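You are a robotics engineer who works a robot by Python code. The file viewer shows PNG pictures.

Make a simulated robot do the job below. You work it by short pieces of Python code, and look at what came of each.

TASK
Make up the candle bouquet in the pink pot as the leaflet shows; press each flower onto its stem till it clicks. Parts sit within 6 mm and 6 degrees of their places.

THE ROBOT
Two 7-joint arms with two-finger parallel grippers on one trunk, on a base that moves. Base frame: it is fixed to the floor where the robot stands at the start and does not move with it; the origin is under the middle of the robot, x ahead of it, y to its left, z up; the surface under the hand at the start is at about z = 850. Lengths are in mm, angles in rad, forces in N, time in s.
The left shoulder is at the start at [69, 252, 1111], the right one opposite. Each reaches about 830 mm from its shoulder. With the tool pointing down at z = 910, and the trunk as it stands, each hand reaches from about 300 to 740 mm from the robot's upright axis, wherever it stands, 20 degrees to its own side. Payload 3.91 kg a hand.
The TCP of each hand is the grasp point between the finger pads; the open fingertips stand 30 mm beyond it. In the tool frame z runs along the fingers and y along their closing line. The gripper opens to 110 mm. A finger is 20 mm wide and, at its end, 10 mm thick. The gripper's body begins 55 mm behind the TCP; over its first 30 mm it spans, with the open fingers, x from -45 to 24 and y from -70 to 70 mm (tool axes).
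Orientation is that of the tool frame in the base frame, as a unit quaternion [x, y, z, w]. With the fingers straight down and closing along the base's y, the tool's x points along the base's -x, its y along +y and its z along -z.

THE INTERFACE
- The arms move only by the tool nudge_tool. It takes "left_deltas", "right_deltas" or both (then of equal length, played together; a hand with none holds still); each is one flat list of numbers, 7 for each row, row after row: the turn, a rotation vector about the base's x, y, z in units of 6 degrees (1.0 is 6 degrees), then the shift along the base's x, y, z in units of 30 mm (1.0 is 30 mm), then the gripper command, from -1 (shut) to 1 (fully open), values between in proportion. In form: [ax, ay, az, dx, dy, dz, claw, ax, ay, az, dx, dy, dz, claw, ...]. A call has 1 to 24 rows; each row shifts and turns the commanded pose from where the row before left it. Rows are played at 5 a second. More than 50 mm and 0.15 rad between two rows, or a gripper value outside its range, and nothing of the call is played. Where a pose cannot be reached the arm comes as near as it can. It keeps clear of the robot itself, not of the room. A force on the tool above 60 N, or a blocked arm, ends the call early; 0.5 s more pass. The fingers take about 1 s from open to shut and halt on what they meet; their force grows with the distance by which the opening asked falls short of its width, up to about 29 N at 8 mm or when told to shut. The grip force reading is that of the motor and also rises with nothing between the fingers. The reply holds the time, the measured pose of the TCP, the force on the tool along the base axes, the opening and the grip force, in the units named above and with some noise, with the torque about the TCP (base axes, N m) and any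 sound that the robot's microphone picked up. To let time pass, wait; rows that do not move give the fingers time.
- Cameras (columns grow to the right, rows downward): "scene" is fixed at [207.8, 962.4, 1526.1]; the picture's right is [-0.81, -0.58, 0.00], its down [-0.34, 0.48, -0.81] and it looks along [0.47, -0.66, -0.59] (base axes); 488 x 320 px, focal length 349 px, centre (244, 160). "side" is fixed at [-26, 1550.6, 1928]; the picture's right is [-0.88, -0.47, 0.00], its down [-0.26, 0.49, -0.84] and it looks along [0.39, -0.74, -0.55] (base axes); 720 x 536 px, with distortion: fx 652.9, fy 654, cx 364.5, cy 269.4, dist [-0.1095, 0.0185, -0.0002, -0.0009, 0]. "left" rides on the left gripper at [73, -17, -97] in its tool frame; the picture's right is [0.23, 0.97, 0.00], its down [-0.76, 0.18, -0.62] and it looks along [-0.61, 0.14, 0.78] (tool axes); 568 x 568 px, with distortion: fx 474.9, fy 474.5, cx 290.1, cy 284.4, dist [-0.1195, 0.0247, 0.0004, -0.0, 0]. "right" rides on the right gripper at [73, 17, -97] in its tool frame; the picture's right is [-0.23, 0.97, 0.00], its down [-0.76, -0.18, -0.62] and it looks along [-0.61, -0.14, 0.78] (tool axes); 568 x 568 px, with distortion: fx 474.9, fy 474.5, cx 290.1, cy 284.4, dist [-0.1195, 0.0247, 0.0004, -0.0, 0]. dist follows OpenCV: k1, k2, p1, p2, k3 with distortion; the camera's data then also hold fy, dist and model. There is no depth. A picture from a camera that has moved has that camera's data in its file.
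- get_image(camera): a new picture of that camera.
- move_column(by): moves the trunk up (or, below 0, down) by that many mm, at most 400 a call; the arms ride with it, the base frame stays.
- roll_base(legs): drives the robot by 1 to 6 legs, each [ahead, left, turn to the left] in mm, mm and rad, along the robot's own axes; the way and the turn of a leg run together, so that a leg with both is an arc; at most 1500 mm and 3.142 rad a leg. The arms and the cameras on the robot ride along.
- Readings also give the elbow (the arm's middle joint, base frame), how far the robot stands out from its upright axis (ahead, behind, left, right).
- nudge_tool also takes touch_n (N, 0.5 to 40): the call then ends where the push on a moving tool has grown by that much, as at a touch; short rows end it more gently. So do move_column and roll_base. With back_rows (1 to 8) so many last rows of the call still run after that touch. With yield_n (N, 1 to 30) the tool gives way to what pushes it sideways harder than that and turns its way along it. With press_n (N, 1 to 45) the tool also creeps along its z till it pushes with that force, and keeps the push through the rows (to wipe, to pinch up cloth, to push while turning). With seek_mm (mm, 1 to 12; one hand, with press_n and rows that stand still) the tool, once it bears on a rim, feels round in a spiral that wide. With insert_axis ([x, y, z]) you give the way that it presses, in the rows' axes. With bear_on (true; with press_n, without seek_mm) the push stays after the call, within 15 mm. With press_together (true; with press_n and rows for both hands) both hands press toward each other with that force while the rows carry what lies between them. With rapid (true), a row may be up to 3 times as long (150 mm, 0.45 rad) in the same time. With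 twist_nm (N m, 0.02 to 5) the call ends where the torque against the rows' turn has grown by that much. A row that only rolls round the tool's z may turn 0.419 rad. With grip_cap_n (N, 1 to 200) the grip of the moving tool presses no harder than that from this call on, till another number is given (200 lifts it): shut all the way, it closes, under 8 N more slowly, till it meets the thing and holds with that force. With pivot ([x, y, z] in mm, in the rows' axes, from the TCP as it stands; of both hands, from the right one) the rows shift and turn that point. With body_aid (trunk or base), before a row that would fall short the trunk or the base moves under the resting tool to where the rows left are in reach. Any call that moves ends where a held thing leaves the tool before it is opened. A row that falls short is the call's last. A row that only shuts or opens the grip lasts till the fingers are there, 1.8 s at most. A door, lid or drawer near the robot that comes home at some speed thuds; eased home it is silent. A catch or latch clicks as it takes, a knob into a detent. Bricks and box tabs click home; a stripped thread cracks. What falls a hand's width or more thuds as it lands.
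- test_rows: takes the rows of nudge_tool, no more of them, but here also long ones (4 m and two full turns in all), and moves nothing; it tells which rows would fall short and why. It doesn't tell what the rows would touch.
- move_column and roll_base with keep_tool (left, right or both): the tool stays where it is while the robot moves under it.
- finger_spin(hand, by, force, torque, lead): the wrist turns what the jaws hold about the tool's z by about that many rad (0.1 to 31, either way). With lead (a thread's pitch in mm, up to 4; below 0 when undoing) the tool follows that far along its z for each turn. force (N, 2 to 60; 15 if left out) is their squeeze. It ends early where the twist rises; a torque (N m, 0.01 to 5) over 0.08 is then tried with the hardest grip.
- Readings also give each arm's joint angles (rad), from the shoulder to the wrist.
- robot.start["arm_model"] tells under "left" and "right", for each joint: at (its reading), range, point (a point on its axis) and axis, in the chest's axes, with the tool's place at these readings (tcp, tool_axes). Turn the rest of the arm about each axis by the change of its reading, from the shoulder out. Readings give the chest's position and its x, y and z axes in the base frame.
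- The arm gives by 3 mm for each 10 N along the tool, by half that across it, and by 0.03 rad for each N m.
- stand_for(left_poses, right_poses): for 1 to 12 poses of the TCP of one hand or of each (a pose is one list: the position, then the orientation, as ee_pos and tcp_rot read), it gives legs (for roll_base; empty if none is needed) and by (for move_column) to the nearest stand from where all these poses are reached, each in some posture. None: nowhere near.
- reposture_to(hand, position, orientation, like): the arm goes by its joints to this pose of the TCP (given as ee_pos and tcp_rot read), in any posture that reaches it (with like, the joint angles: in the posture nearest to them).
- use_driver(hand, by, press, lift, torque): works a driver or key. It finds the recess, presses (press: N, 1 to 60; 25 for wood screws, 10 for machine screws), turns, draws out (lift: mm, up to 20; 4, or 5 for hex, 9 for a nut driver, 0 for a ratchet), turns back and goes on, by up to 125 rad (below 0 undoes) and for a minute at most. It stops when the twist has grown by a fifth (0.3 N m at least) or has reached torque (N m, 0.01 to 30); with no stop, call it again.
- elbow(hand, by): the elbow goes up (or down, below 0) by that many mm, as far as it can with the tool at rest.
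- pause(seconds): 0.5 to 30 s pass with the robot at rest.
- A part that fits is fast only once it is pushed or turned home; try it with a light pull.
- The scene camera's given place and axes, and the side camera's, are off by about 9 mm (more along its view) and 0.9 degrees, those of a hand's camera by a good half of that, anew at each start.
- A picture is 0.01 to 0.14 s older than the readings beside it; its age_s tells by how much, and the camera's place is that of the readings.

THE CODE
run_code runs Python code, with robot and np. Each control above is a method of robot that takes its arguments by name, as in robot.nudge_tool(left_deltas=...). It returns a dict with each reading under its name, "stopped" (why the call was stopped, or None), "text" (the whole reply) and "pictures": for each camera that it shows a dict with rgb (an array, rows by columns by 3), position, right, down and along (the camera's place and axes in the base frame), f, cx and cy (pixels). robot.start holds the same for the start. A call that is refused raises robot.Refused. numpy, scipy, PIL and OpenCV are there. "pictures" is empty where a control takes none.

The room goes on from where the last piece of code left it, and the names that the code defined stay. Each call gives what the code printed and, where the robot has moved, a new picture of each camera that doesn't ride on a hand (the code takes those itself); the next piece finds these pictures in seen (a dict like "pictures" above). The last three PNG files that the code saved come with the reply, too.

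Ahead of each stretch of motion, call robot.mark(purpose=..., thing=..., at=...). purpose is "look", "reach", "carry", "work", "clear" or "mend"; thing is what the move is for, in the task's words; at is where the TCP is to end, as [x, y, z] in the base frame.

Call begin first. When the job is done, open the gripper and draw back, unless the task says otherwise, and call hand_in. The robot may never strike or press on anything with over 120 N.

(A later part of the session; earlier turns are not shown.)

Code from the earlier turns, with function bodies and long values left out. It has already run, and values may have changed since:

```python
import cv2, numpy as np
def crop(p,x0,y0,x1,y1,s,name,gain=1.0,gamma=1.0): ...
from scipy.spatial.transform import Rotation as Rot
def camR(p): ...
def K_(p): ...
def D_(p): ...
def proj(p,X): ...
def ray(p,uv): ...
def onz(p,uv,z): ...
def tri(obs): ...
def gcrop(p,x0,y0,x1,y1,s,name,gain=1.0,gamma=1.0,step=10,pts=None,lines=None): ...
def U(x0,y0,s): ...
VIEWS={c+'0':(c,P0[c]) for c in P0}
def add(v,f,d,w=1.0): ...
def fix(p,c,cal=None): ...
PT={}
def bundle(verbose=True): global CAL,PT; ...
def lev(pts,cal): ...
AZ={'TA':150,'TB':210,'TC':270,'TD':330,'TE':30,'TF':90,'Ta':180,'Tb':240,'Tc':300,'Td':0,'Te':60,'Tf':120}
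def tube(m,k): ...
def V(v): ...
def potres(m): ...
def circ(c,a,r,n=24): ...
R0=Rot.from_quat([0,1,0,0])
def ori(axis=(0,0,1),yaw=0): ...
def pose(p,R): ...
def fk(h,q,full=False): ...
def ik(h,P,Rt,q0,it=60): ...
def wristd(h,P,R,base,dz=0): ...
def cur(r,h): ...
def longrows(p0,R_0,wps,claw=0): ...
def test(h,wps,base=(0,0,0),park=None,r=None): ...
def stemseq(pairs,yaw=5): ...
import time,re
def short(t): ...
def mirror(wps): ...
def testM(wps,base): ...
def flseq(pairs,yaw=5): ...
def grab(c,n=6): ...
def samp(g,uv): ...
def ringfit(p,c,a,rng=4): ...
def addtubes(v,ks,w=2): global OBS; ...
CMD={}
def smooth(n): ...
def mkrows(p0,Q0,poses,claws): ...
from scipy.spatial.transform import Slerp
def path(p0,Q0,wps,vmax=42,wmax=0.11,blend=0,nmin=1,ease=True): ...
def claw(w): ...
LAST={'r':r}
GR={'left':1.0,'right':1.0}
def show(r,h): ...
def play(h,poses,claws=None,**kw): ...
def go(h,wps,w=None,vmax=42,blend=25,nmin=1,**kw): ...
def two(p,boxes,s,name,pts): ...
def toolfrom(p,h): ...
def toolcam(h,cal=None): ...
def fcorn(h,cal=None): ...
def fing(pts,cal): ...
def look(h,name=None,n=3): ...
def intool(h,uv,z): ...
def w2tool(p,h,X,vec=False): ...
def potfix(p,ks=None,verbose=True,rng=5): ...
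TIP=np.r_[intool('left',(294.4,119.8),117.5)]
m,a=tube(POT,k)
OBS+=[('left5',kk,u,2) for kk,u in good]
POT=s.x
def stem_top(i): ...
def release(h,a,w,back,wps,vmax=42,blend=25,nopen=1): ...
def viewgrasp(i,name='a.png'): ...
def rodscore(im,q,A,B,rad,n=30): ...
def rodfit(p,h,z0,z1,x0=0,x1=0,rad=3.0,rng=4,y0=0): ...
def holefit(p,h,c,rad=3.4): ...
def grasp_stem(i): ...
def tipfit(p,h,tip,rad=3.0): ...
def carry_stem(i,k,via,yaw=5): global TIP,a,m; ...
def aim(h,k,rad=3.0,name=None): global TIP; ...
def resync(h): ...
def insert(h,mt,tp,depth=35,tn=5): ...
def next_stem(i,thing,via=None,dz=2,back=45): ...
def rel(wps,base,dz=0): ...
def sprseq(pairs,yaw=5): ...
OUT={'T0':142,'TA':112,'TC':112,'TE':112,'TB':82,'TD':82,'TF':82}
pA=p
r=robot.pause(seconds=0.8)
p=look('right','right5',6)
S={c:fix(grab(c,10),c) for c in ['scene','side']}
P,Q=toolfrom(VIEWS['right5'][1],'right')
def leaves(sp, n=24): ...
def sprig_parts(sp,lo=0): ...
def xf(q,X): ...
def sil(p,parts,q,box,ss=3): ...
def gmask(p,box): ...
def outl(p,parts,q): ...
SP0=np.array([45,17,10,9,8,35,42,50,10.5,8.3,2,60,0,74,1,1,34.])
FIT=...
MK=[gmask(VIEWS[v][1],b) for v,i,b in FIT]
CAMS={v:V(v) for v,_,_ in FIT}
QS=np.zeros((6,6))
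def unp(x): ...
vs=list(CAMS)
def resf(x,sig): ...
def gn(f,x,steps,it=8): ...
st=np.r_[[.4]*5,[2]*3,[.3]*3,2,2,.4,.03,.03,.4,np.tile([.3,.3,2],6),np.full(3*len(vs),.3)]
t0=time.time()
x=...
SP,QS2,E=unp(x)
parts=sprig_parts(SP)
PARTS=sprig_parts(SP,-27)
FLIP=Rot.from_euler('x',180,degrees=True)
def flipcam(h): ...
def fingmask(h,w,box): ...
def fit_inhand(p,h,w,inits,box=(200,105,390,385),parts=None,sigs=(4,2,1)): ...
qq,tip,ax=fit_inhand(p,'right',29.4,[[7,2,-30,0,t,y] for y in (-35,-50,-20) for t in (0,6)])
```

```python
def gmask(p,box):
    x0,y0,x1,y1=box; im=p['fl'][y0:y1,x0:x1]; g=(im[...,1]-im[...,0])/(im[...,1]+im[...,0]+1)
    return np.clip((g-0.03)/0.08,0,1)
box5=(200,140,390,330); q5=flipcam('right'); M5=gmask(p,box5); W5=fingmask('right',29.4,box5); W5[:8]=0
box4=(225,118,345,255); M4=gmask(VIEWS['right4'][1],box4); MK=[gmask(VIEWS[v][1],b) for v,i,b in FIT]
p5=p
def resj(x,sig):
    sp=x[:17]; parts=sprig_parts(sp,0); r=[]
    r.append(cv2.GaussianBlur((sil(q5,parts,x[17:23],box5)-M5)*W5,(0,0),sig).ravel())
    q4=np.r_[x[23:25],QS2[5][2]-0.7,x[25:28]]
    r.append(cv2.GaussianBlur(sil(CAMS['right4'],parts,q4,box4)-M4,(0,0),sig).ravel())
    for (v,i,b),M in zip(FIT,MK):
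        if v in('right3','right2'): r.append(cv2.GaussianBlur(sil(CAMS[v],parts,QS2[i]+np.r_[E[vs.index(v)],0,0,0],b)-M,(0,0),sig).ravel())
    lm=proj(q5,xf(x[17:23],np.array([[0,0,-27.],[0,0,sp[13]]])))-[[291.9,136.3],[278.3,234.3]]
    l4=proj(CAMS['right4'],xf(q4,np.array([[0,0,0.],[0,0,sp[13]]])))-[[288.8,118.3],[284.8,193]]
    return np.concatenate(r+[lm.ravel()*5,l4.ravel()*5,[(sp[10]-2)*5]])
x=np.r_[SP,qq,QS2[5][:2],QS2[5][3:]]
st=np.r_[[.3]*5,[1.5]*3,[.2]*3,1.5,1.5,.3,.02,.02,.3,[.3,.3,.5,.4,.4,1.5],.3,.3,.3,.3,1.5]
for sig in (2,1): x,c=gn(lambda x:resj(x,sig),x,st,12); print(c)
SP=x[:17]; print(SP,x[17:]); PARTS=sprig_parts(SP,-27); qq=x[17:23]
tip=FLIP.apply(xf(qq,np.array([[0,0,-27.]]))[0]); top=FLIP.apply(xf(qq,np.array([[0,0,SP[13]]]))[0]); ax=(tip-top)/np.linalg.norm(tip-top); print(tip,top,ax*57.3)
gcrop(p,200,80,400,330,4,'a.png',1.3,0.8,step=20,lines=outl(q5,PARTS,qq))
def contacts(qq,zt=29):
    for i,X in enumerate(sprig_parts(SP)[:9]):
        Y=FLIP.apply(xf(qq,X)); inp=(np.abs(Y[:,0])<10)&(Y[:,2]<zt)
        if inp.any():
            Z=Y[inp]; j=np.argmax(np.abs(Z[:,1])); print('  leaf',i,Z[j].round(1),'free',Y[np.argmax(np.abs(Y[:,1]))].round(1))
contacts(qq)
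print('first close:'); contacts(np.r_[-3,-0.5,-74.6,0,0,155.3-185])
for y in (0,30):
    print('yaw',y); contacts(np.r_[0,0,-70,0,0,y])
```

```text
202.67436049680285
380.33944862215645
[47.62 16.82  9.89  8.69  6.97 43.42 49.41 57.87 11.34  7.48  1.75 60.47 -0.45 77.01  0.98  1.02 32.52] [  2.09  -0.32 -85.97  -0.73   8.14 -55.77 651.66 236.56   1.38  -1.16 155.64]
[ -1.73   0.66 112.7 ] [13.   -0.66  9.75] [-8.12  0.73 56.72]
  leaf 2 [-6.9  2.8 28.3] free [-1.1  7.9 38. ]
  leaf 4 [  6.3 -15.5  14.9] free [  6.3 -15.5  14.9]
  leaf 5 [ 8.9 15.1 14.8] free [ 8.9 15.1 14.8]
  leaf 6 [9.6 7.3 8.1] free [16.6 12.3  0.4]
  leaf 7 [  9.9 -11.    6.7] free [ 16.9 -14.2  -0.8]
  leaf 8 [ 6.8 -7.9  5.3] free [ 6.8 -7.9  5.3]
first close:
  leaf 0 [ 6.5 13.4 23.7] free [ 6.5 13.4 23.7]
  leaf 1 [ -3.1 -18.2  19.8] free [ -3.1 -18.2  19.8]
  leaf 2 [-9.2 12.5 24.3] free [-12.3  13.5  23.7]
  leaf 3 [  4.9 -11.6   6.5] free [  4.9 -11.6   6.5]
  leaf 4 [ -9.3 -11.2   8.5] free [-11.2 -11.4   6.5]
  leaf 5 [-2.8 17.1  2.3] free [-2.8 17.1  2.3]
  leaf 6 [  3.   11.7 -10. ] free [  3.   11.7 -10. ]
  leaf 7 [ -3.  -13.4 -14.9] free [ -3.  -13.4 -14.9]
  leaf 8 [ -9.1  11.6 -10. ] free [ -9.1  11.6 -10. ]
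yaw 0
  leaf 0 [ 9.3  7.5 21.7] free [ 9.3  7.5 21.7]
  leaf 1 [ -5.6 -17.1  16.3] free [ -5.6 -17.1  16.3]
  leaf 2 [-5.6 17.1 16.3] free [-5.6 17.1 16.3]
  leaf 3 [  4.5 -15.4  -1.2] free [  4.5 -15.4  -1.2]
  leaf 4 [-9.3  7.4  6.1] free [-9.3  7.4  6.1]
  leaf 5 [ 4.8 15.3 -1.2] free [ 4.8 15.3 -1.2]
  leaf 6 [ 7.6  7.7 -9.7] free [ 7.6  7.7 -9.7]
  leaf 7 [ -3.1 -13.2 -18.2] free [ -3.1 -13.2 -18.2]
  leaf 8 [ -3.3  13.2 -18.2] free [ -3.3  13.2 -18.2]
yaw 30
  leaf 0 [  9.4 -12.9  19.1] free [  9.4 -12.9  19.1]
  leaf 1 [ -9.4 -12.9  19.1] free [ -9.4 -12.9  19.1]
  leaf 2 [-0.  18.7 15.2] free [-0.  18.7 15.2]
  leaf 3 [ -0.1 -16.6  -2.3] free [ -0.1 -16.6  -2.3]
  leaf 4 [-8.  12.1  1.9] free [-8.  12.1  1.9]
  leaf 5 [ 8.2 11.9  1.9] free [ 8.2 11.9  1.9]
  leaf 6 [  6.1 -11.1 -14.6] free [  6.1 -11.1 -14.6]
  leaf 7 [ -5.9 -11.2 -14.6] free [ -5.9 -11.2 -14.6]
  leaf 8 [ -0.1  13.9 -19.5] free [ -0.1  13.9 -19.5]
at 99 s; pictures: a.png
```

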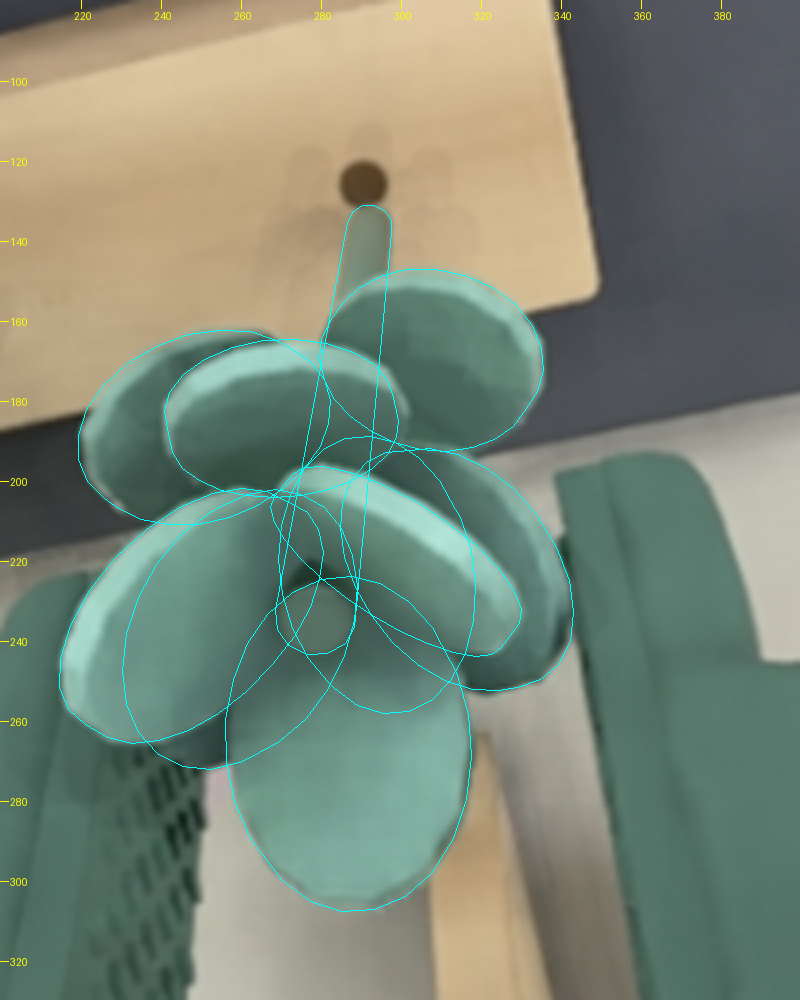

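```python
def boxpts(x,y,z,d=7):
    g=[np.linspace(a,b,max(2,int(np.ceil(abs(b-a)/d))+1)) for a,b in (x,y,z)]
    G=np.stack(np.meshgrid(*g,indexing='ij'),-1); m=np.zeros(G.shape[:3],bool); m[[0,-1]]=1; m[:,[0,-1]]=1; m[:,:,[0,-1]]=1
    return G[m]
def grippts(h,w):
    s=1 if h=='left' else -1; D={}
    D['finger']=np.concatenate([np.r_[boxpts((-10,10),(k*w/2,k*(w/2+10)),(8,30),4),boxpts((-10,10),(k*w/2,k*(w/2+14)),(-40,8),4),boxpts((-13,13),(k*w/2,k*(w/2+20)),(-55,-40),5)] for k in(-1,1)])
    D['body']=boxpts((-45,24),(-70,70),(-85,-55),5)
    D['back']=np.r_[boxpts((-50,40),(-60,60),(-135,-85)),boxpts((-55,55),(-55,55),(-240,-135),12)]
    D['cam']=boxpts((40,95),(-17*s-25,-17*s+25),(-125,-80))
    return D
def seg(X,A,B,r):
    t=np.clip((X-A)@(B-A)/((B-A)@(B-A)),0,1); return np.linalg.norm(X-A-t[:,None]*(B-A),axis=1)-r
def cyl(X,A,ax,h,r):
    z=(X-A)@ax; rr=np.linalg.norm(X-A-z[:,None]*ax,axis=1); d=np.stack([rr-r,np.maximum(-z,z-h)],1)
    return np.linalg.norm(np.maximum(d,0),axis=1)+np.minimum(d.max(1),0)
OB={}; Z=np.array([0,0,1.])
def leaned(k,deg):
    m,a=tube(POT,k)
    if k=='T0': return m,a
    t=np.cross(Z,a); t/=np.linalg.norm(t); return m,Rot.from_rotvec(t*np.radians(deg)).apply(a)
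for k,l in OUT.items():
    m_,a_=leaned(k,0.8); OB['stem'+k]=lambda X,m_=m_,a_=a_,l=l:seg(X,m_,m_+a_*(l-2),3)
OB['pot']=lambda X:cyl(X,np.r_[POT[:2],860],Z,91,83)
def sprob(b,a): return lambda X:np.minimum.reduce([seg(X,b,b+a*75,2.5),cyl(X,b+a*42,a,15,19),cyl(X,b+a*57,a,18,17),cyl(X,b+a*75,a,17,14.5)])
for i in range(5): OB['s%d'%i]=sprob(PT['s%d'%i],Z)
FW={k:np.r_[PT['w'+k][:2],861] for k in ['B1','B2','P1','P2','Y']}
for k in ('B3','P3'): FW[k]=np.r_[tri([(V(v),uv) for v,kk,uv,w in OBS if kk=='w'+k])[0][:2],861]
for k in FW: OB['f'+k]=lambda X,k=k:cyl(X,FW[k],Z,44,31 if k=='Y' else 26)
def rackob(A,B):
    u=(B-A)/np.linalg.norm(B-A); v=np.cross(Z,u); c=(A+B)/2; hl=np.linalg.norm(B-A)/2+25
    def f(X):
        d=np.stack([np.abs((X-c)@u)-hl,np.abs((X-c)@v)-20,X[:,2]-891.5],1); return np.linalg.norm(np.maximum(d,0),axis=1)+np.minimum(d.max(1),0)
    return f
OB['rackL']=rackob(PT['b0'],PT['b6']); OB['rackR']=rackob(PT['s0'],PT['s5'])
def clear(h,ps,w,held=None,skip=(),n=5,sub=3,start=None,quiet=False):
    D=grippts(h,w)
    if held is not None: D['held']=held
    pp=[start or CMD[h]]+list(ps); res={}
    for i in range(len(pp)-1):
        sl=Slerp([0,1],Rot.concatenate([pp[i][1],pp[i+1][1]]))
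        for t in np.arange(1,sub+1)/sub:
            P=pp[i][0]*(1-t)+pp[i+1][0]*t; M=sl(t).as_matrix()
            for pn,X in D.items():
                Y=X@M.T+P
                for on,f in OB.items():
                    if on in skip or (pn,on) in skip: continue
                    d=f(Y).min()
                    if d<res.get((pn,on),(1e9,))[0]: res[(pn,on)]=(round(float(d),1),i)
    out=sorted(res.items(),key=lambda z:z[1])[:n]
    if not quiet: print('clear',[(k[0]+'-'+k[1],)+v for k,v in out])
    return out[0][1][0]
def reach(h,ps):
    t=robot.test_rows(**{h+'_deltas':mkrows(*CMD[h],ps[:24] if len(ps)<=24 else ps[1::2]+[ps[-1]],[GR[h]]*99)}); print('reach',len(ps),short(t)); return 'every row' in t['text']
def align(v,w):
    c=np.cross(v,w); n=np.linalg.norm(c); return Rot.from_rotvec(c/n*np.arctan2(n,v@w)) if n>1e-9 else Rot.identity()
def sprig_plan(k,via,yaw=5,lift=0):
    global m,a
    P,Q0=CMD['right']; m,a=tube(POT,k); Q=ori(a,yaw)*align(AX,Z); pre=m+a*12-Q.apply(TIP); w=[]
    for x,y,z,t in via:
        Qi=Slerp([0,1],Rot.concatenate([Q0,Q]))(t); w.append((np.array([x,y,z])-Qi.apply(TIP),Qi))
    ps=path(P,Q0,([(P+[0,0,lift],Q0)] if lift else [])+w+[(pre+a*15,Q),(pre,Q)],blend=18,vmax=38)
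    held=np.concatenate([FLIP.apply(xf(QH,X)) for X in PARTS])[::3]
    clear('right',ps+[(pre-a*47,Q)],34,held,skip=[('held','pot'),('held','rackR')],n=6); clear('right',[(pre-a*47,Q),(pre+a*15,Q)],42,start=(pre-a*47,Q),n=3)
    reach('right',ps+[(pre-a*47,Q)]); return ps
QH=qq; TIP=tip; AX=ax
ps=sprig_plan('Ta',[(625,232,950,0),(570,200,980,.1),(480,150,985,.4),(390,165,985,.7),(355,235,985,1)])
```

```text
clear [('finger-stemTA', 12.6, 15), ('finger-stemTB', 12.6, 15), ('finger-s4', 18.3, 0), ('held-stemTA', 25.1, 15), ('body-stemTA', 26.2, 15), ('held-stemTB', 26.5, 15)]
clear [('finger-stemTB', 12.5, 0), ('finger-stemTA', 12.6, 0), ('body-stemTA', 26.2, 0)]
reach 16 12, 13|the arm would meet the|12.0
at 99 s; pictures: scene, side
```

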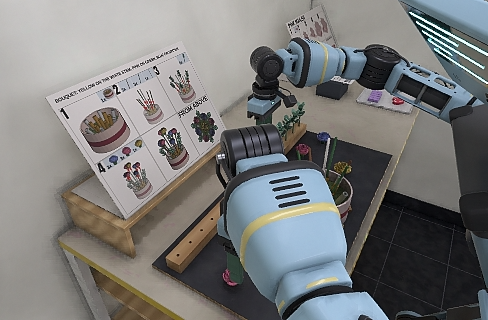

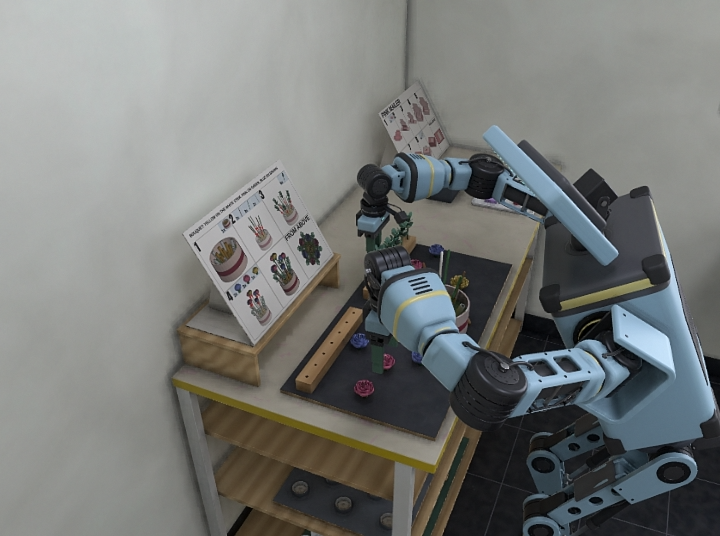

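```python
def sprig_plan(k,via,yaw=5,lift=0,over=8):
    global m,a,OK
    P,Q0=CMD['right']; m,a=tube(POT,k); Q=ori(a,yaw)*align(AX,Z); pre=m+a*12-Q.apply(TIP); w=[]
    for x,y,z,t in via:
        Qi=Slerp([0,1],Rot.concatenate([Q0,Q]))(t); w.append((np.array([x,y,z])-Qi.apply(TIP),Qi))
    ps=path(P,Q0,([(P+[0,0,lift],Q0)] if lift else [])+w+[(pre+a*over,Q),(pre,Q)],blend=15,vmax=38)
    held=np.concatenate([FLIP.apply(xf(QH,X)) for X in PARTS])[::3]
    c0=clear('right',ps,34,held,skip=[('held','rackR')],n=4)
    c1=clear('right',[(pre-a*47,Q),(pre+a*15,Q)],42,start=(pre,Q),n=3)
    OK=reach('right',ps+[(pre-a*47,Q)]) and c0>5 and c1>3; return ps
ps=sprig_plan('Ta',[(625,232,950,0),(570,200,970,.1),(480,160,970,.3),(395,178,970,.5),(362,240,968,.8)])
def aim_s(k,name=None):
    p=look('right',name); d,good=potfix(p,verbose=True)
    mt=w2tool(p,'right',tube(POT,k)[0]+d); print('mouth',mt,'axis',w2tool(p,'right',-tube(POT,k)[1],True)*57.3,'tip',TIP,'ax',AX*57.3)
    if name: OBS.extend([(name,kk,u,2) for kk,u in good])
    gcrop(p,170,40,420,330,4,'a.png',1.3,0.75,step=20,lines=[proj(p,circ(tube(POT,kk)[0]+d,tube(POT,kk)[1],7)) for kk in ['T0']+list(AZ)]+outl(flipcam('right'),PARTS,QH))
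    return mt,p
if OK:
    robot.mark(purpose="carry",thing="leaf sprig",at=list(ps[-1][0]))
    r=play('right',ps); mt,p=aim_s('Ta','right6')
```

```text
clear [('held-pot', 4.6, 13), ('finger-stemTC', 15.1, 7), ('finger-s4', 18.3, 0), ('finger-stemTA', 19.9, 13)]
clear [('finger-stemTB', 12.5, 0), ('finger-stemTA', 12.6, 0), ('body-stemTA', 26.2, 0)]
reach 15 ok
at 99 s; pictures: scene, side
```

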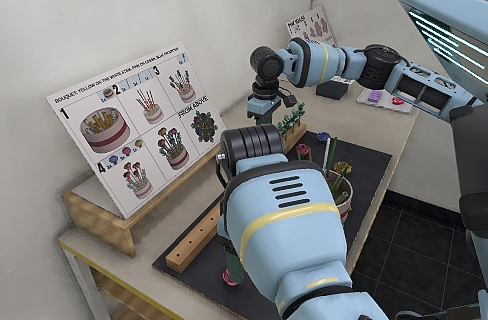

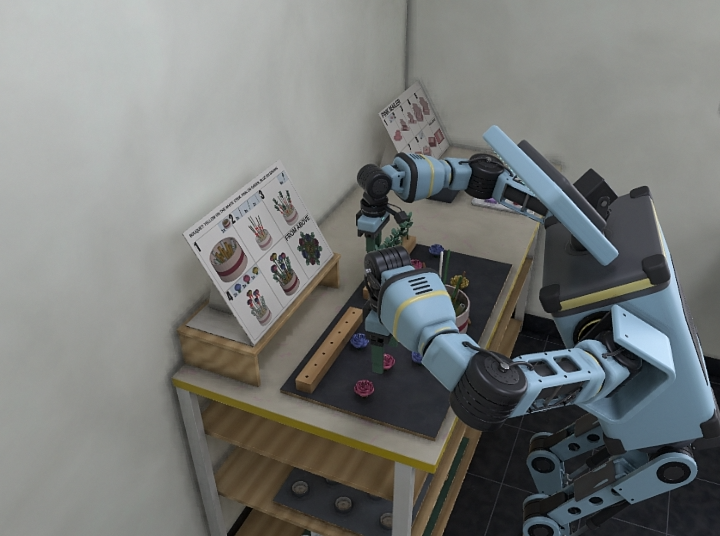

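```python
robot.mark(purpose="carry",thing="leaf sprig",at=list(ps[-1][0]))
r=play('right',ps); mt,p=aim_s('Ta','right6')
```

```text
right t 102.1 stop None pos [ 347.2  272.8 1063.8] err [ 0.04 -0.69 -2.  ] rot err [-0.03  0.37 -0.24] F [-0.8, -1.2, -0.2] w 29.4 gf 12.0
   ["right joints allow a turn about the tool's z of: [1.222, -4.887]"]
pot shift [-1.17 -0.07  1.07] [('TA', 104, [-0.1, 0.0]), ('Ta', 140, [0.0, 0.0]), ('Tb', 147, [0.0, -0.2]), ('Tf', 214, [0.1, 0.1])]
mouth [ -4.3    0.89 122.64] axis [-8.4   0.73 56.68] tip [ -1.73   0.66 112.7 ] ax [-8.12  0.73 56.72]
at 102 s; pictures: scene, side, a.png
```

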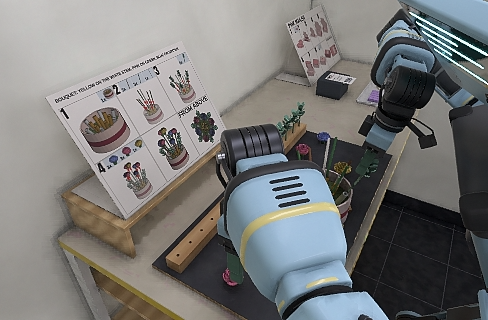

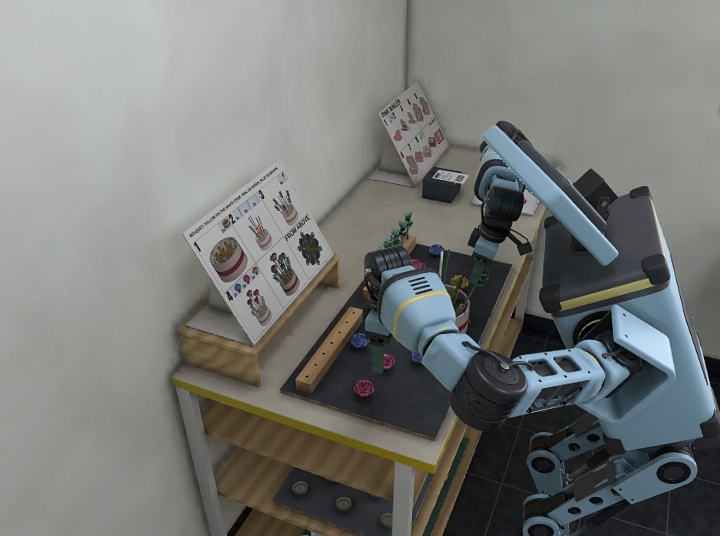

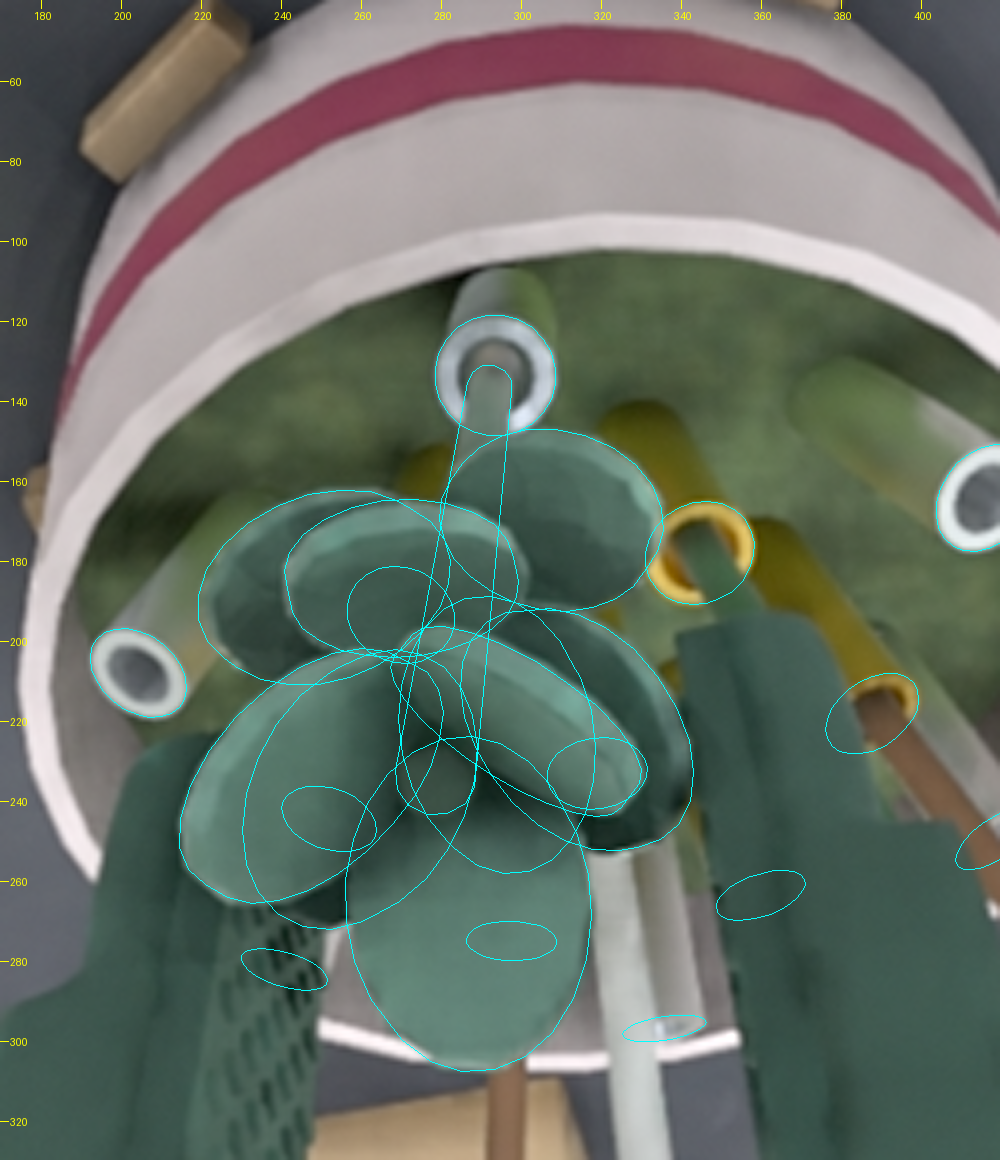

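```python
def insert_s(mt,depth=35,tn=4):
    h='right'; P,Q=CMD[h]; gap=(mt-TIP)@AX; lat=mt-TIP-gap*AX; z1=max(0,min(4,gap-4))
    P1=P+Q.apply(lat+AX*z1); ax=Q.apply(AX); tot=gap-z1+depth
    robot.mark(purpose="carry",thing="leaf sprig",at=list(P1+ax*tot))
    ss=list(np.linspace(0,tot-2,int(np.ceil((tot-2)/5))+1)[1:])+[tot]
    r=play(h,[(P1,Q)]+[(P1+ax*s,Q) for s in ss],touch_n=tn)
    if r['stopped']: CMD[h]=(CMD[h][0],Q)
    p=look(h); mm=w2tool(p,h,m); dep=(TIP-mm)@AX; print('mouth in tool',mm,'depth',dep)
    gcrop(p,170,80,420,370,3,'b.png',1.3,0.75,step=20,lines=outl(flipcam('right'),PARTS,QH))
    return dep,r
resync('right'); dep,r=insert_s(mt,36)
S=fix(grab('scene',8),'scene'); gcrop(S,300,110,390,220,9,'c.png',1.3,0.8,pts=proj(S,[m+a*s for s in (0,20,40,69)]))
```

```text
right t 104.7 stop None pos [ 363.7  274.9 1022.9] err [-0.64  0.33  1.22] rot err [-0.03  0.37 -0.24] F [0.1, -0.8, 0.3] w 29.4 gf 12.2
   ["right joints allow a turn about the tool's z of: [1.222, -4.887]"]
mouth in tool [ 2.19  0.64 77.96] depth 34.93808952756014
at 105 s; pictures: scene, side, b.png, c.png
```

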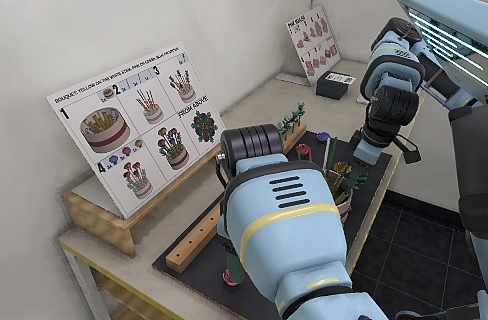

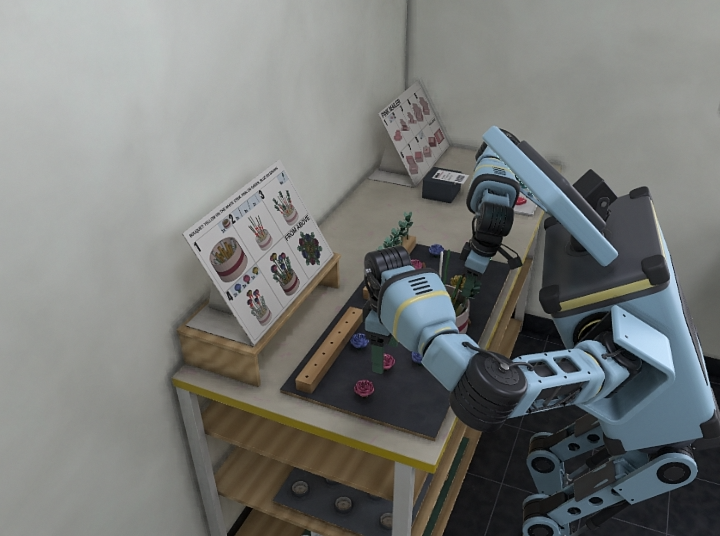

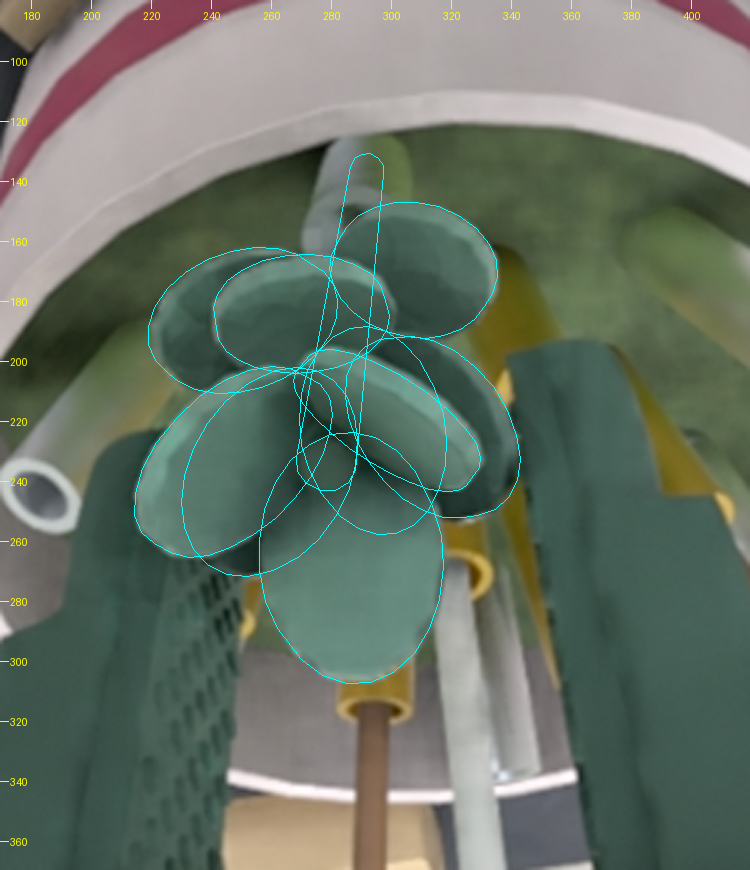

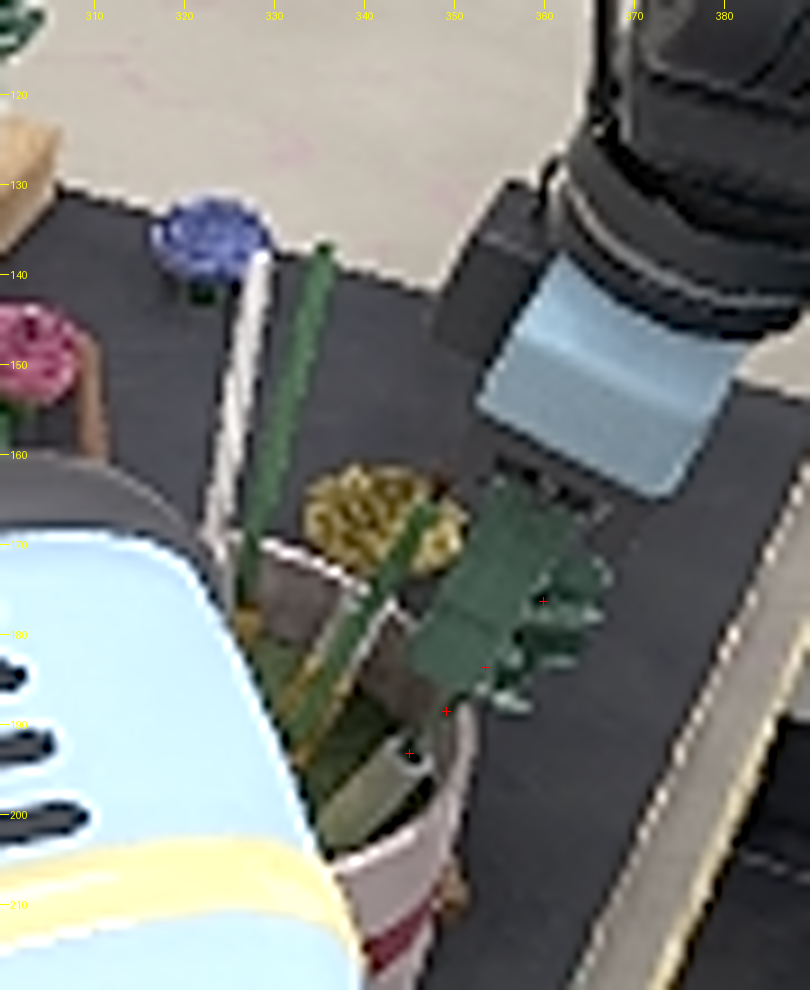

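```python
def spr_world(i): return QS2[i]
def leafob(q):
    from scipy.spatial import cKDTree
    T=cKDTree(np.concatenate([xf(q,X) for X in leaves(SP,48)]+[xf(q,np.outer(np.arange(0,78,2),Z))]))
    return lambda X:T.query(X)[0]
for i in range(5): OB['s%d'%i]=leafob(QS2[i])
def placed(k):
    m_,a_=tube(POT,k); OB['sp'+k]=sprob(m_-a_*8,a_)
def spr_grasp(i,yaw):
    Q=ori(yaw=yaw); c=xf(QS2[i],np.array([[0,0,53.7]]))[0]
    rel_=(QS2[i][5]-180-yaw+30)%120; side=1 if rel_<60 else -1
    return c-Q.apply([5.6*side,0,15.5]),Q,side
def to_sprig(i,yaw,via,back=60,w=41,run=True):
    g,Q,side=spr_grasp(i,yaw); P,Q0=CMD['right']; ax=Q0.apply([0,0,-1])
    wp=[(P+ax*back,Q0)]+[(np.array(v[:3],float),Slerp([0,1],Rot.concatenate([Q0,Q]))(v[3])) for v in via]+[(g+[-15,0,80],Q),(g+[0,0,56],Q)]
    ps=path(P,Q0,wp,blend=15); c0=clear('right',ps,w,n=4); clear('right',[(g,Q)],w,start=ps[-1],sub=12,n=3); ok=reach('right',ps+[(g,Q)])
    if ok and c0>3 and run:
        robot.mark(purpose="reach",thing="leaf sprig",at=list(g))
        return play('right',ps,claw(w))
robot.mark(purpose="clear",thing="leaf sprig",at=list(CMD['right'][0]))
r=play('right',[CMD['right']],claw(41))
p=look('right'); q2,tip2,ax2=fit_inhand(p,'right',41,[[10,0,-26,0,8,-56]],box=(200,140,390,330))
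mm=w2tool(p,'right',m); print('depth',(tip2-mm)@ax2)
gcrop(p,170,80,420,370,3,'b.png',1.3,0.75,step=20,lines=outl(flipcam('right'),PARTS,QH))
to_sprig(4,-8,[(375,190,1120,.4),(480,150,1110,.8)],run=False)
```

```text
right t 105.3 stop None pos [ 363.6  274.9 1022.8] err [-0.74  0.33  1.12] rot err [ 0.2   0.04 -0.1 ] F [0.1, -0.2, 1.5] w 41.5 gf 0.1
   ["right joints allow a turn about the tool's z of: [1.222, -4.887]"]
fit [ 21.38   0.38 -14.03   3.73  15.25 -60.78] 3155 tip [-1.49 -5.97 97.78] top [25.59  0.64 -1.37] axis deg [-15.06  -3.68]
depth 19.72610558782599
clear [('finger-s4', 9.6, 13), ('finger-s3', 10.2, 13), ('finger-stemTB', 12.3, 0), ('finger-stemTA', 12.3, 1)]
clear [('finger-s4', 3.6, 0), ('finger-s3', 3.8, 0), ('body-s4', 33.5, 0)]
reach 15 ok
at 105 s; pictures: scene, side, b.png
```

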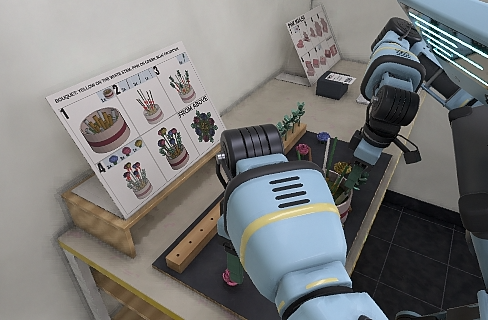

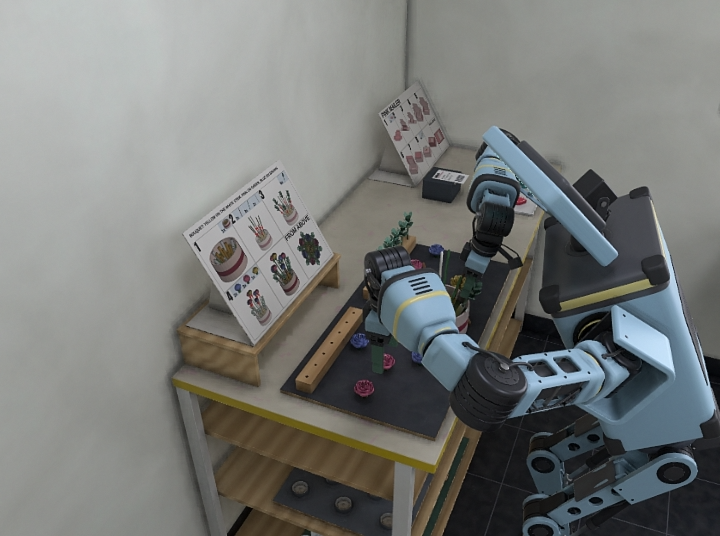

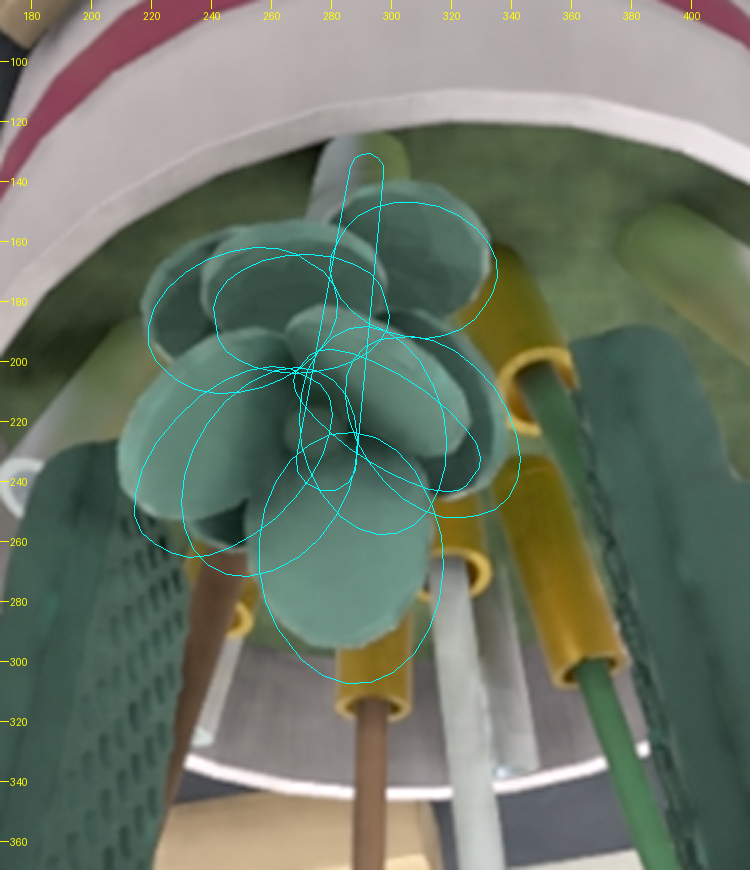

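```python
placed('Ta')
def fit_rack(p,i):
    c=proj(p,xf(QS2[i],np.array([[0,0,60.]])))[0]; box=(int(c[0]-62),int(c[1]-75),int(c[0]+62),int(c[1]+62))
    M=gmask(p,box); W=fingmask('right',41,box); parts=sprig_parts(SP,0); oth=np.zeros_like(M)
    if i>0: W=W*(cv2.dilate(sil(p,parts,QS2[i-1],box,1),np.ones((15,15)))<0.1)
    x=QS2[i].copy()
    for sig in (3,1.2):
        f=lambda x:np.r_[cv2.GaussianBlur((sil(p,parts,x,box,2)-M)*W,(0,0),sig).ravel(),(x[2]-QS2[i][2])*3,(x[3:5]-QS2[i][3:5])*3]
        x,c=gn(f,x,np.array([.3,.3,.4,.4,.4,1.5]),10)
    print('fit',x,'was',QS2[i],int(c))
    gcrop(p,150,60,420,330,3,'a.png',1.3,0.75,step=20,lines=outl(p,parts,x))
    return x
r=to_sprig(4,-8,[(375,190,1120,.4),(480,150,1110,.8)])
p=look('right'); xs=fit_rack(p,4); print(w2tool(p,'right',xf(xs,np.array([[0,0,53.7]]))[0]))
```

```text
clear [('finger-spTa', 3.3, 0), ('finger-s4', 9.6, 13), ('finger-s3', 10.2, 13), ('finger-stemTB', 12.3, 0)]
clear [('finger-s4', 3.6, 0), ('finger-s3', 3.8, 0), ('body-s4', 33.5, 0)]
reach 15 ok
right t 108.6 stop None pos [ 664.9  177.8 1017.6] err [ 0.18 -1.33  1.42] rot err [0.   0.   0.09] F [-0.4, 0.2, -0.4] w 41.5 gf 0.2
   ["right joints allow a turn about the tool's z of: [2.094, -3.84]"]
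fit [657.96 181.04 890.96   1.56   1.21 173.4 ] was [657.47 181.22 891.02   1.4    1.82 172.05] 105
[ 5.91  0.93 72.12]
at 109 s; pictures: scene, side, a.png
```

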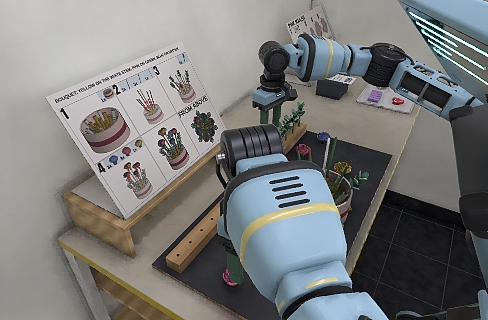

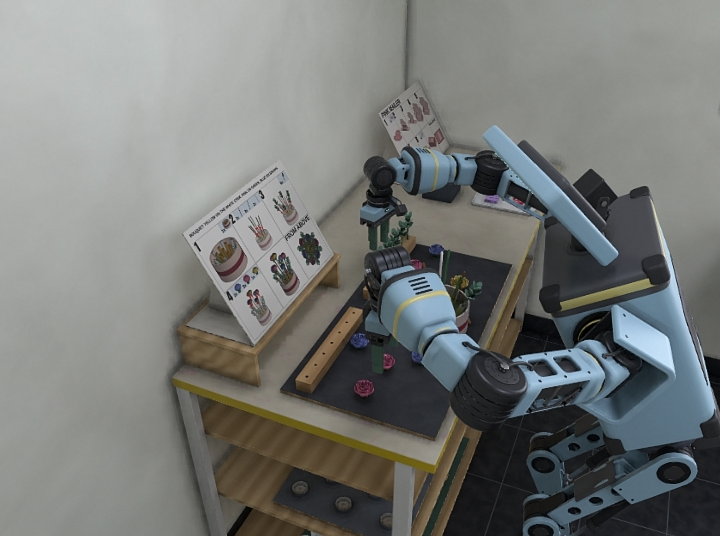

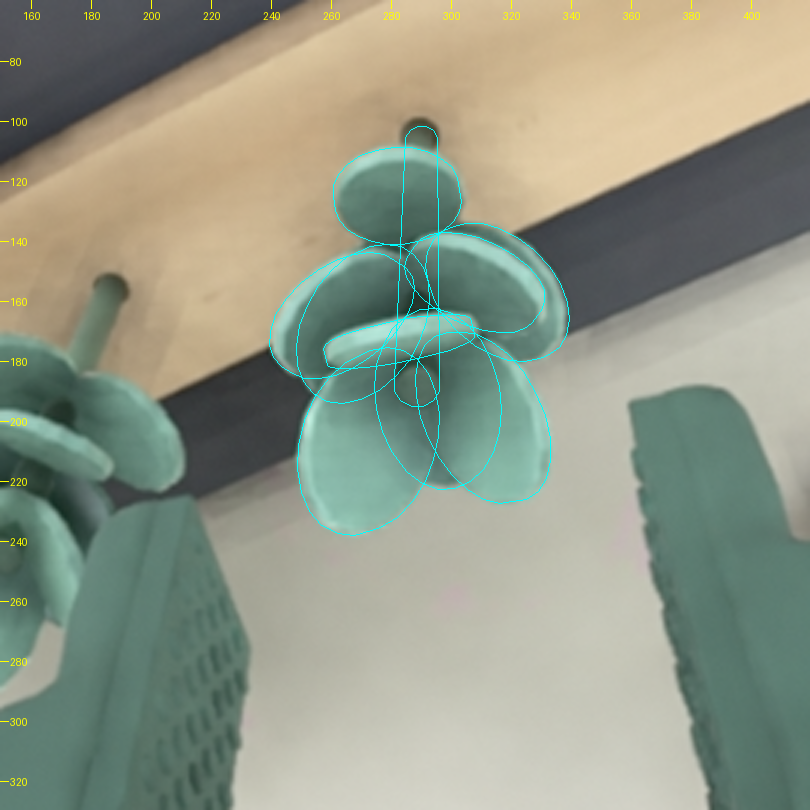

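```python
def pick_sprig(i,p,xs,side=1):
    global QH,TIP,AX
    o=w2tool(p,'right',xf(xs,np.array([[0,0,53.7]]))[0]); P,Q=CMD['right']
    relyaw=(xs[5]-180-np.degrees((Q*R0.inv()).as_rotvec()[2])+30)%60-30
    Q2=Rot.from_euler('z',relyaw,degrees=True)*Q
    g=P+Q.apply(o)-Q2.apply([5.6*side,0,15.5]); print('relyaw',relyaw)
    robot.mark(purpose="reach",thing="leaf sprig",at=list(g))
    ps=path(P,Q,[(np.r_[g[:2],P[2]-8],Q2),(g,Q2)],vmax=16,blend=3)
    play('right',ps,claw(41))
    r=play('right',[(g,Q2)],-1,grip_cap_n=12); w0=r['right_grip_width']
    OB.pop('s%d'%i)
    robot.mark(purpose="carry",thing="leaf sprig",at=list(g+[0,0,45]))
    r=play('right',[(g+[0,0,z],Q2) for z in (4,14,28,40,45)],-1)
    p=look('right'); w=r['right_grip_width']
    QH,TIP,AX=fit_inhand2(p,w,[[5.6*side,0,-9,0,t,0 if side>0 else 60] for t in (-3,0,3)])
    gcrop(p,190,90,400,390,3,'a.png',1.3,0.75,step=20,lines=outl(flipcam('right'),PARTS,QH))
    return w0,w
def fit_inhand2(p,w,inits,box=(200,110,390,385)):
    h='right'; q=flipcam(h); M=gmask(p,box); W=fingmask(h,w,box)
    im=p['fl'][box[1]:box[3],box[0]:box[2]]; g=(im[...,1]-im[...,0])/(im[...,1]+im[...,0]+1)
    tan=cv2.dilate((g<-0.06).astype(np.uint8),np.ones((15,15)))>0
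    M=np.where(tan,np.clip((g+0.06)/0.09,0,1),M)
    W[:70]*=3
    def xq(x): return np.r_[x[:3]-xf(np.r_[0,0,0,x[3:]],np.array([[0,0,60.]]))[0],x[3:]]
    best=None
    for x in inits:
        x=np.array(x,float)
        for sig in (4,2,1):
            f=lambda x:cv2.GaussianBlur((sil(q,PARTS,xq(x),box,3)-M)*W,(0,0),sig).ravel()
            x,c=gn(f,x,np.array([.3,.3,.5,.4,.4,1.5]),10)
        if best is None or c<best[1]: best=(x,c)
    x,c=best; qq=xq(x); tip=FLIP.apply(xf(qq,np.array([[0,0,-27.]]))[0]); top=FLIP.apply(xf(qq,np.array([[0,0,77.]]))[0]); ax=(tip-top)/104
    print('fit',x,int(c),'tip',tip,'top',top,'axis deg',ax[:2]*57.3)
    return qq,tip,ax
resync('right'); print(pick_sprig(4,p,xs))
```

```text
relyaw 1.3974348345531382
right t 110.2 stop None pos [666.1 180.3 960. ] err [ 1.4   1.44 -0.56] rot err [ 0.    0.   -0.05] F [-0.7, 1.4, -0.9] w 41.5 gf 0.0
   ["right joints allow a turn about the tool's z of: [2.094, -3.84]"]
right t 111.2 stop None pos [666.  180.2 960. ] err [ 1.3   1.34 -0.56] rot err [ 0.    0.   -0.05] F [-0.3, 0.7, 0.6] w 32.9 gf 11.0
   ["right joints allow a turn about the tool's z of: [2.094, -3.84]"]
right t 112.7 stop None pos [ 666.   181.1 1005.1] err [ 1.3   2.24 -0.46] rot err [ 0.    0.   -0.05] F [-0.1, -0.6, 0.7] w 32.9 gf 11.0
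   ["right joints allow a turn about the tool's z of: [2.094, -3.84]"]
fit [12.32 -0.19 -2.11 -0.74  0.91  1.49] 6345 tip [10.94  1.32 89.1 ] top [ 12.59  -0.03 -14.88] axis deg [-0.91  0.74]
(32.9, 32.9)
at 113 s; pictures: scene, side, a.png
```

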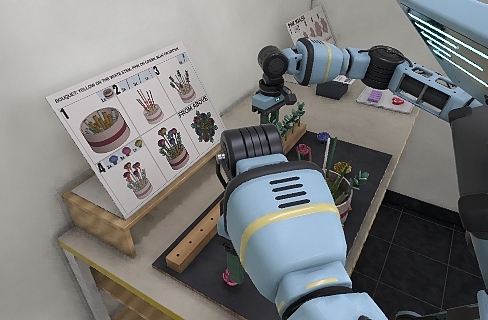

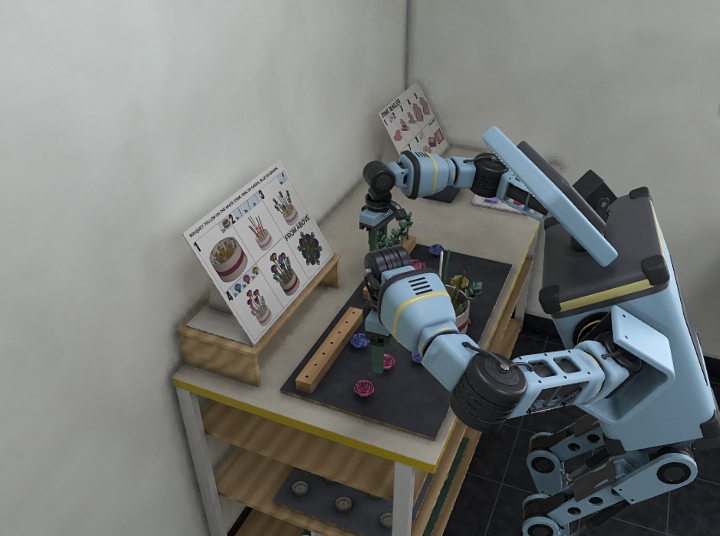

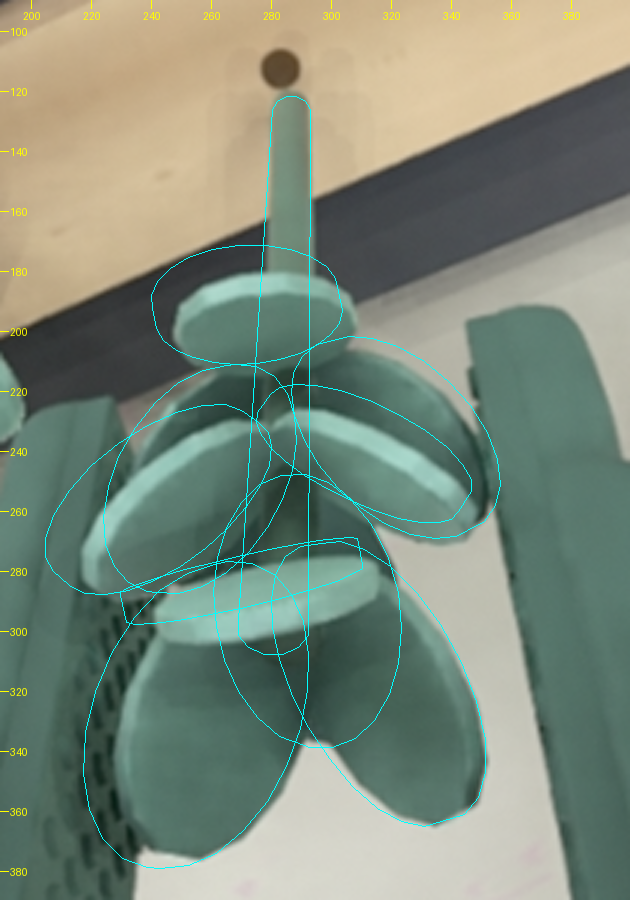

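```python
def fit_inhand2(p,w,inits,box=(200,105,390,385),zp=None):
    h='right'; q=flipcam(h); M=gmask(p,box); W=fingmask(h,w,box)
    im=p['fl'][box[1]:box[3],box[0]:box[2]]; g=(im[...,1]-im[...,0])/(im[...,1]+im[...,0]+1); gb=(im[...,1]-im[...,2])/(im[...,1]+im[...,2]+1)
    tan=cv2.dilate((g<-0.06).astype(np.uint8),np.ones((15,15)))>0
    M=np.where(tan,np.clip((g+0.07)/0.09,0,1),M)*np.clip((gb+0.03)/0.05,0,1)
    W[:65]*=3
    def xq(x): return np.r_[x[:3]-xf(np.r_[0,0,0,x[3:]],np.array([[0,0,60.]]))[0],x[3:]]
    best=None
    for x in inits:
        x=np.array(x,float); z0=x[2]
        for sig in (4,2,1):
            f=lambda x:np.r_[cv2.GaussianBlur((sil(q,PARTS,xq(x),box,3)-M)*W,(0,0),sig).ravel(),(x[2]-z0)*(zp or 0)]
            x,c=gn(f,x,np.array([.3,.3,.5,.4,.4,1.5]),10)
        if best is None or c<best[1]: best=(x,c)
    x,c=best; qq=xq(x); tip=FLIP.apply(xf(qq,np.array([[0,0,-27.]]))[0]); top=FLIP.apply(xf(qq,np.array([[0,0,77.]]))[0]); ax=(tip-top)/104
    print('fit',x,int(c),'tip',tip,'top',top,'axis deg',ax[:2]*57.3)
    return qq,tip,ax
p=look('right')
QH,TIP,AX=fit_inhand2(p,32.9,[[5.6,0,-9,0,t,0] for t in (-3,0,3)])
gcrop(p,190,90,400,390,3,'a.png',1.3,0.75,step=20,lines=outl(flipcam('right'),PARTS,QH))
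resync('right')
ps=sprig_plan('Tf',[(625,215,940,0),(580,300,975,.2),(510,385,975,.5),(435,385,975,.9)])
```

```text
fit [ 8.18  0.1  -6.94 -0.64 -1.2  -0.51] 510 tip [10.    0.87 93.92] top [  7.82  -0.29 -10.05] axis deg [1.2  0.64]
clear [('held-pot', 4.6, 13), ('finger-s3', 17.1, 0), ('finger-stemTA', 20.5, 13), ('finger-stemTF', 21.8, 12)]
clear [('finger-stemTA', 8.0, 0), ('body-stemTA', 13.1, 0), ('finger-stemTF', 16.8, 0)]
reach 15 ok
at 113 s; pictures: scene, side, a.png
```

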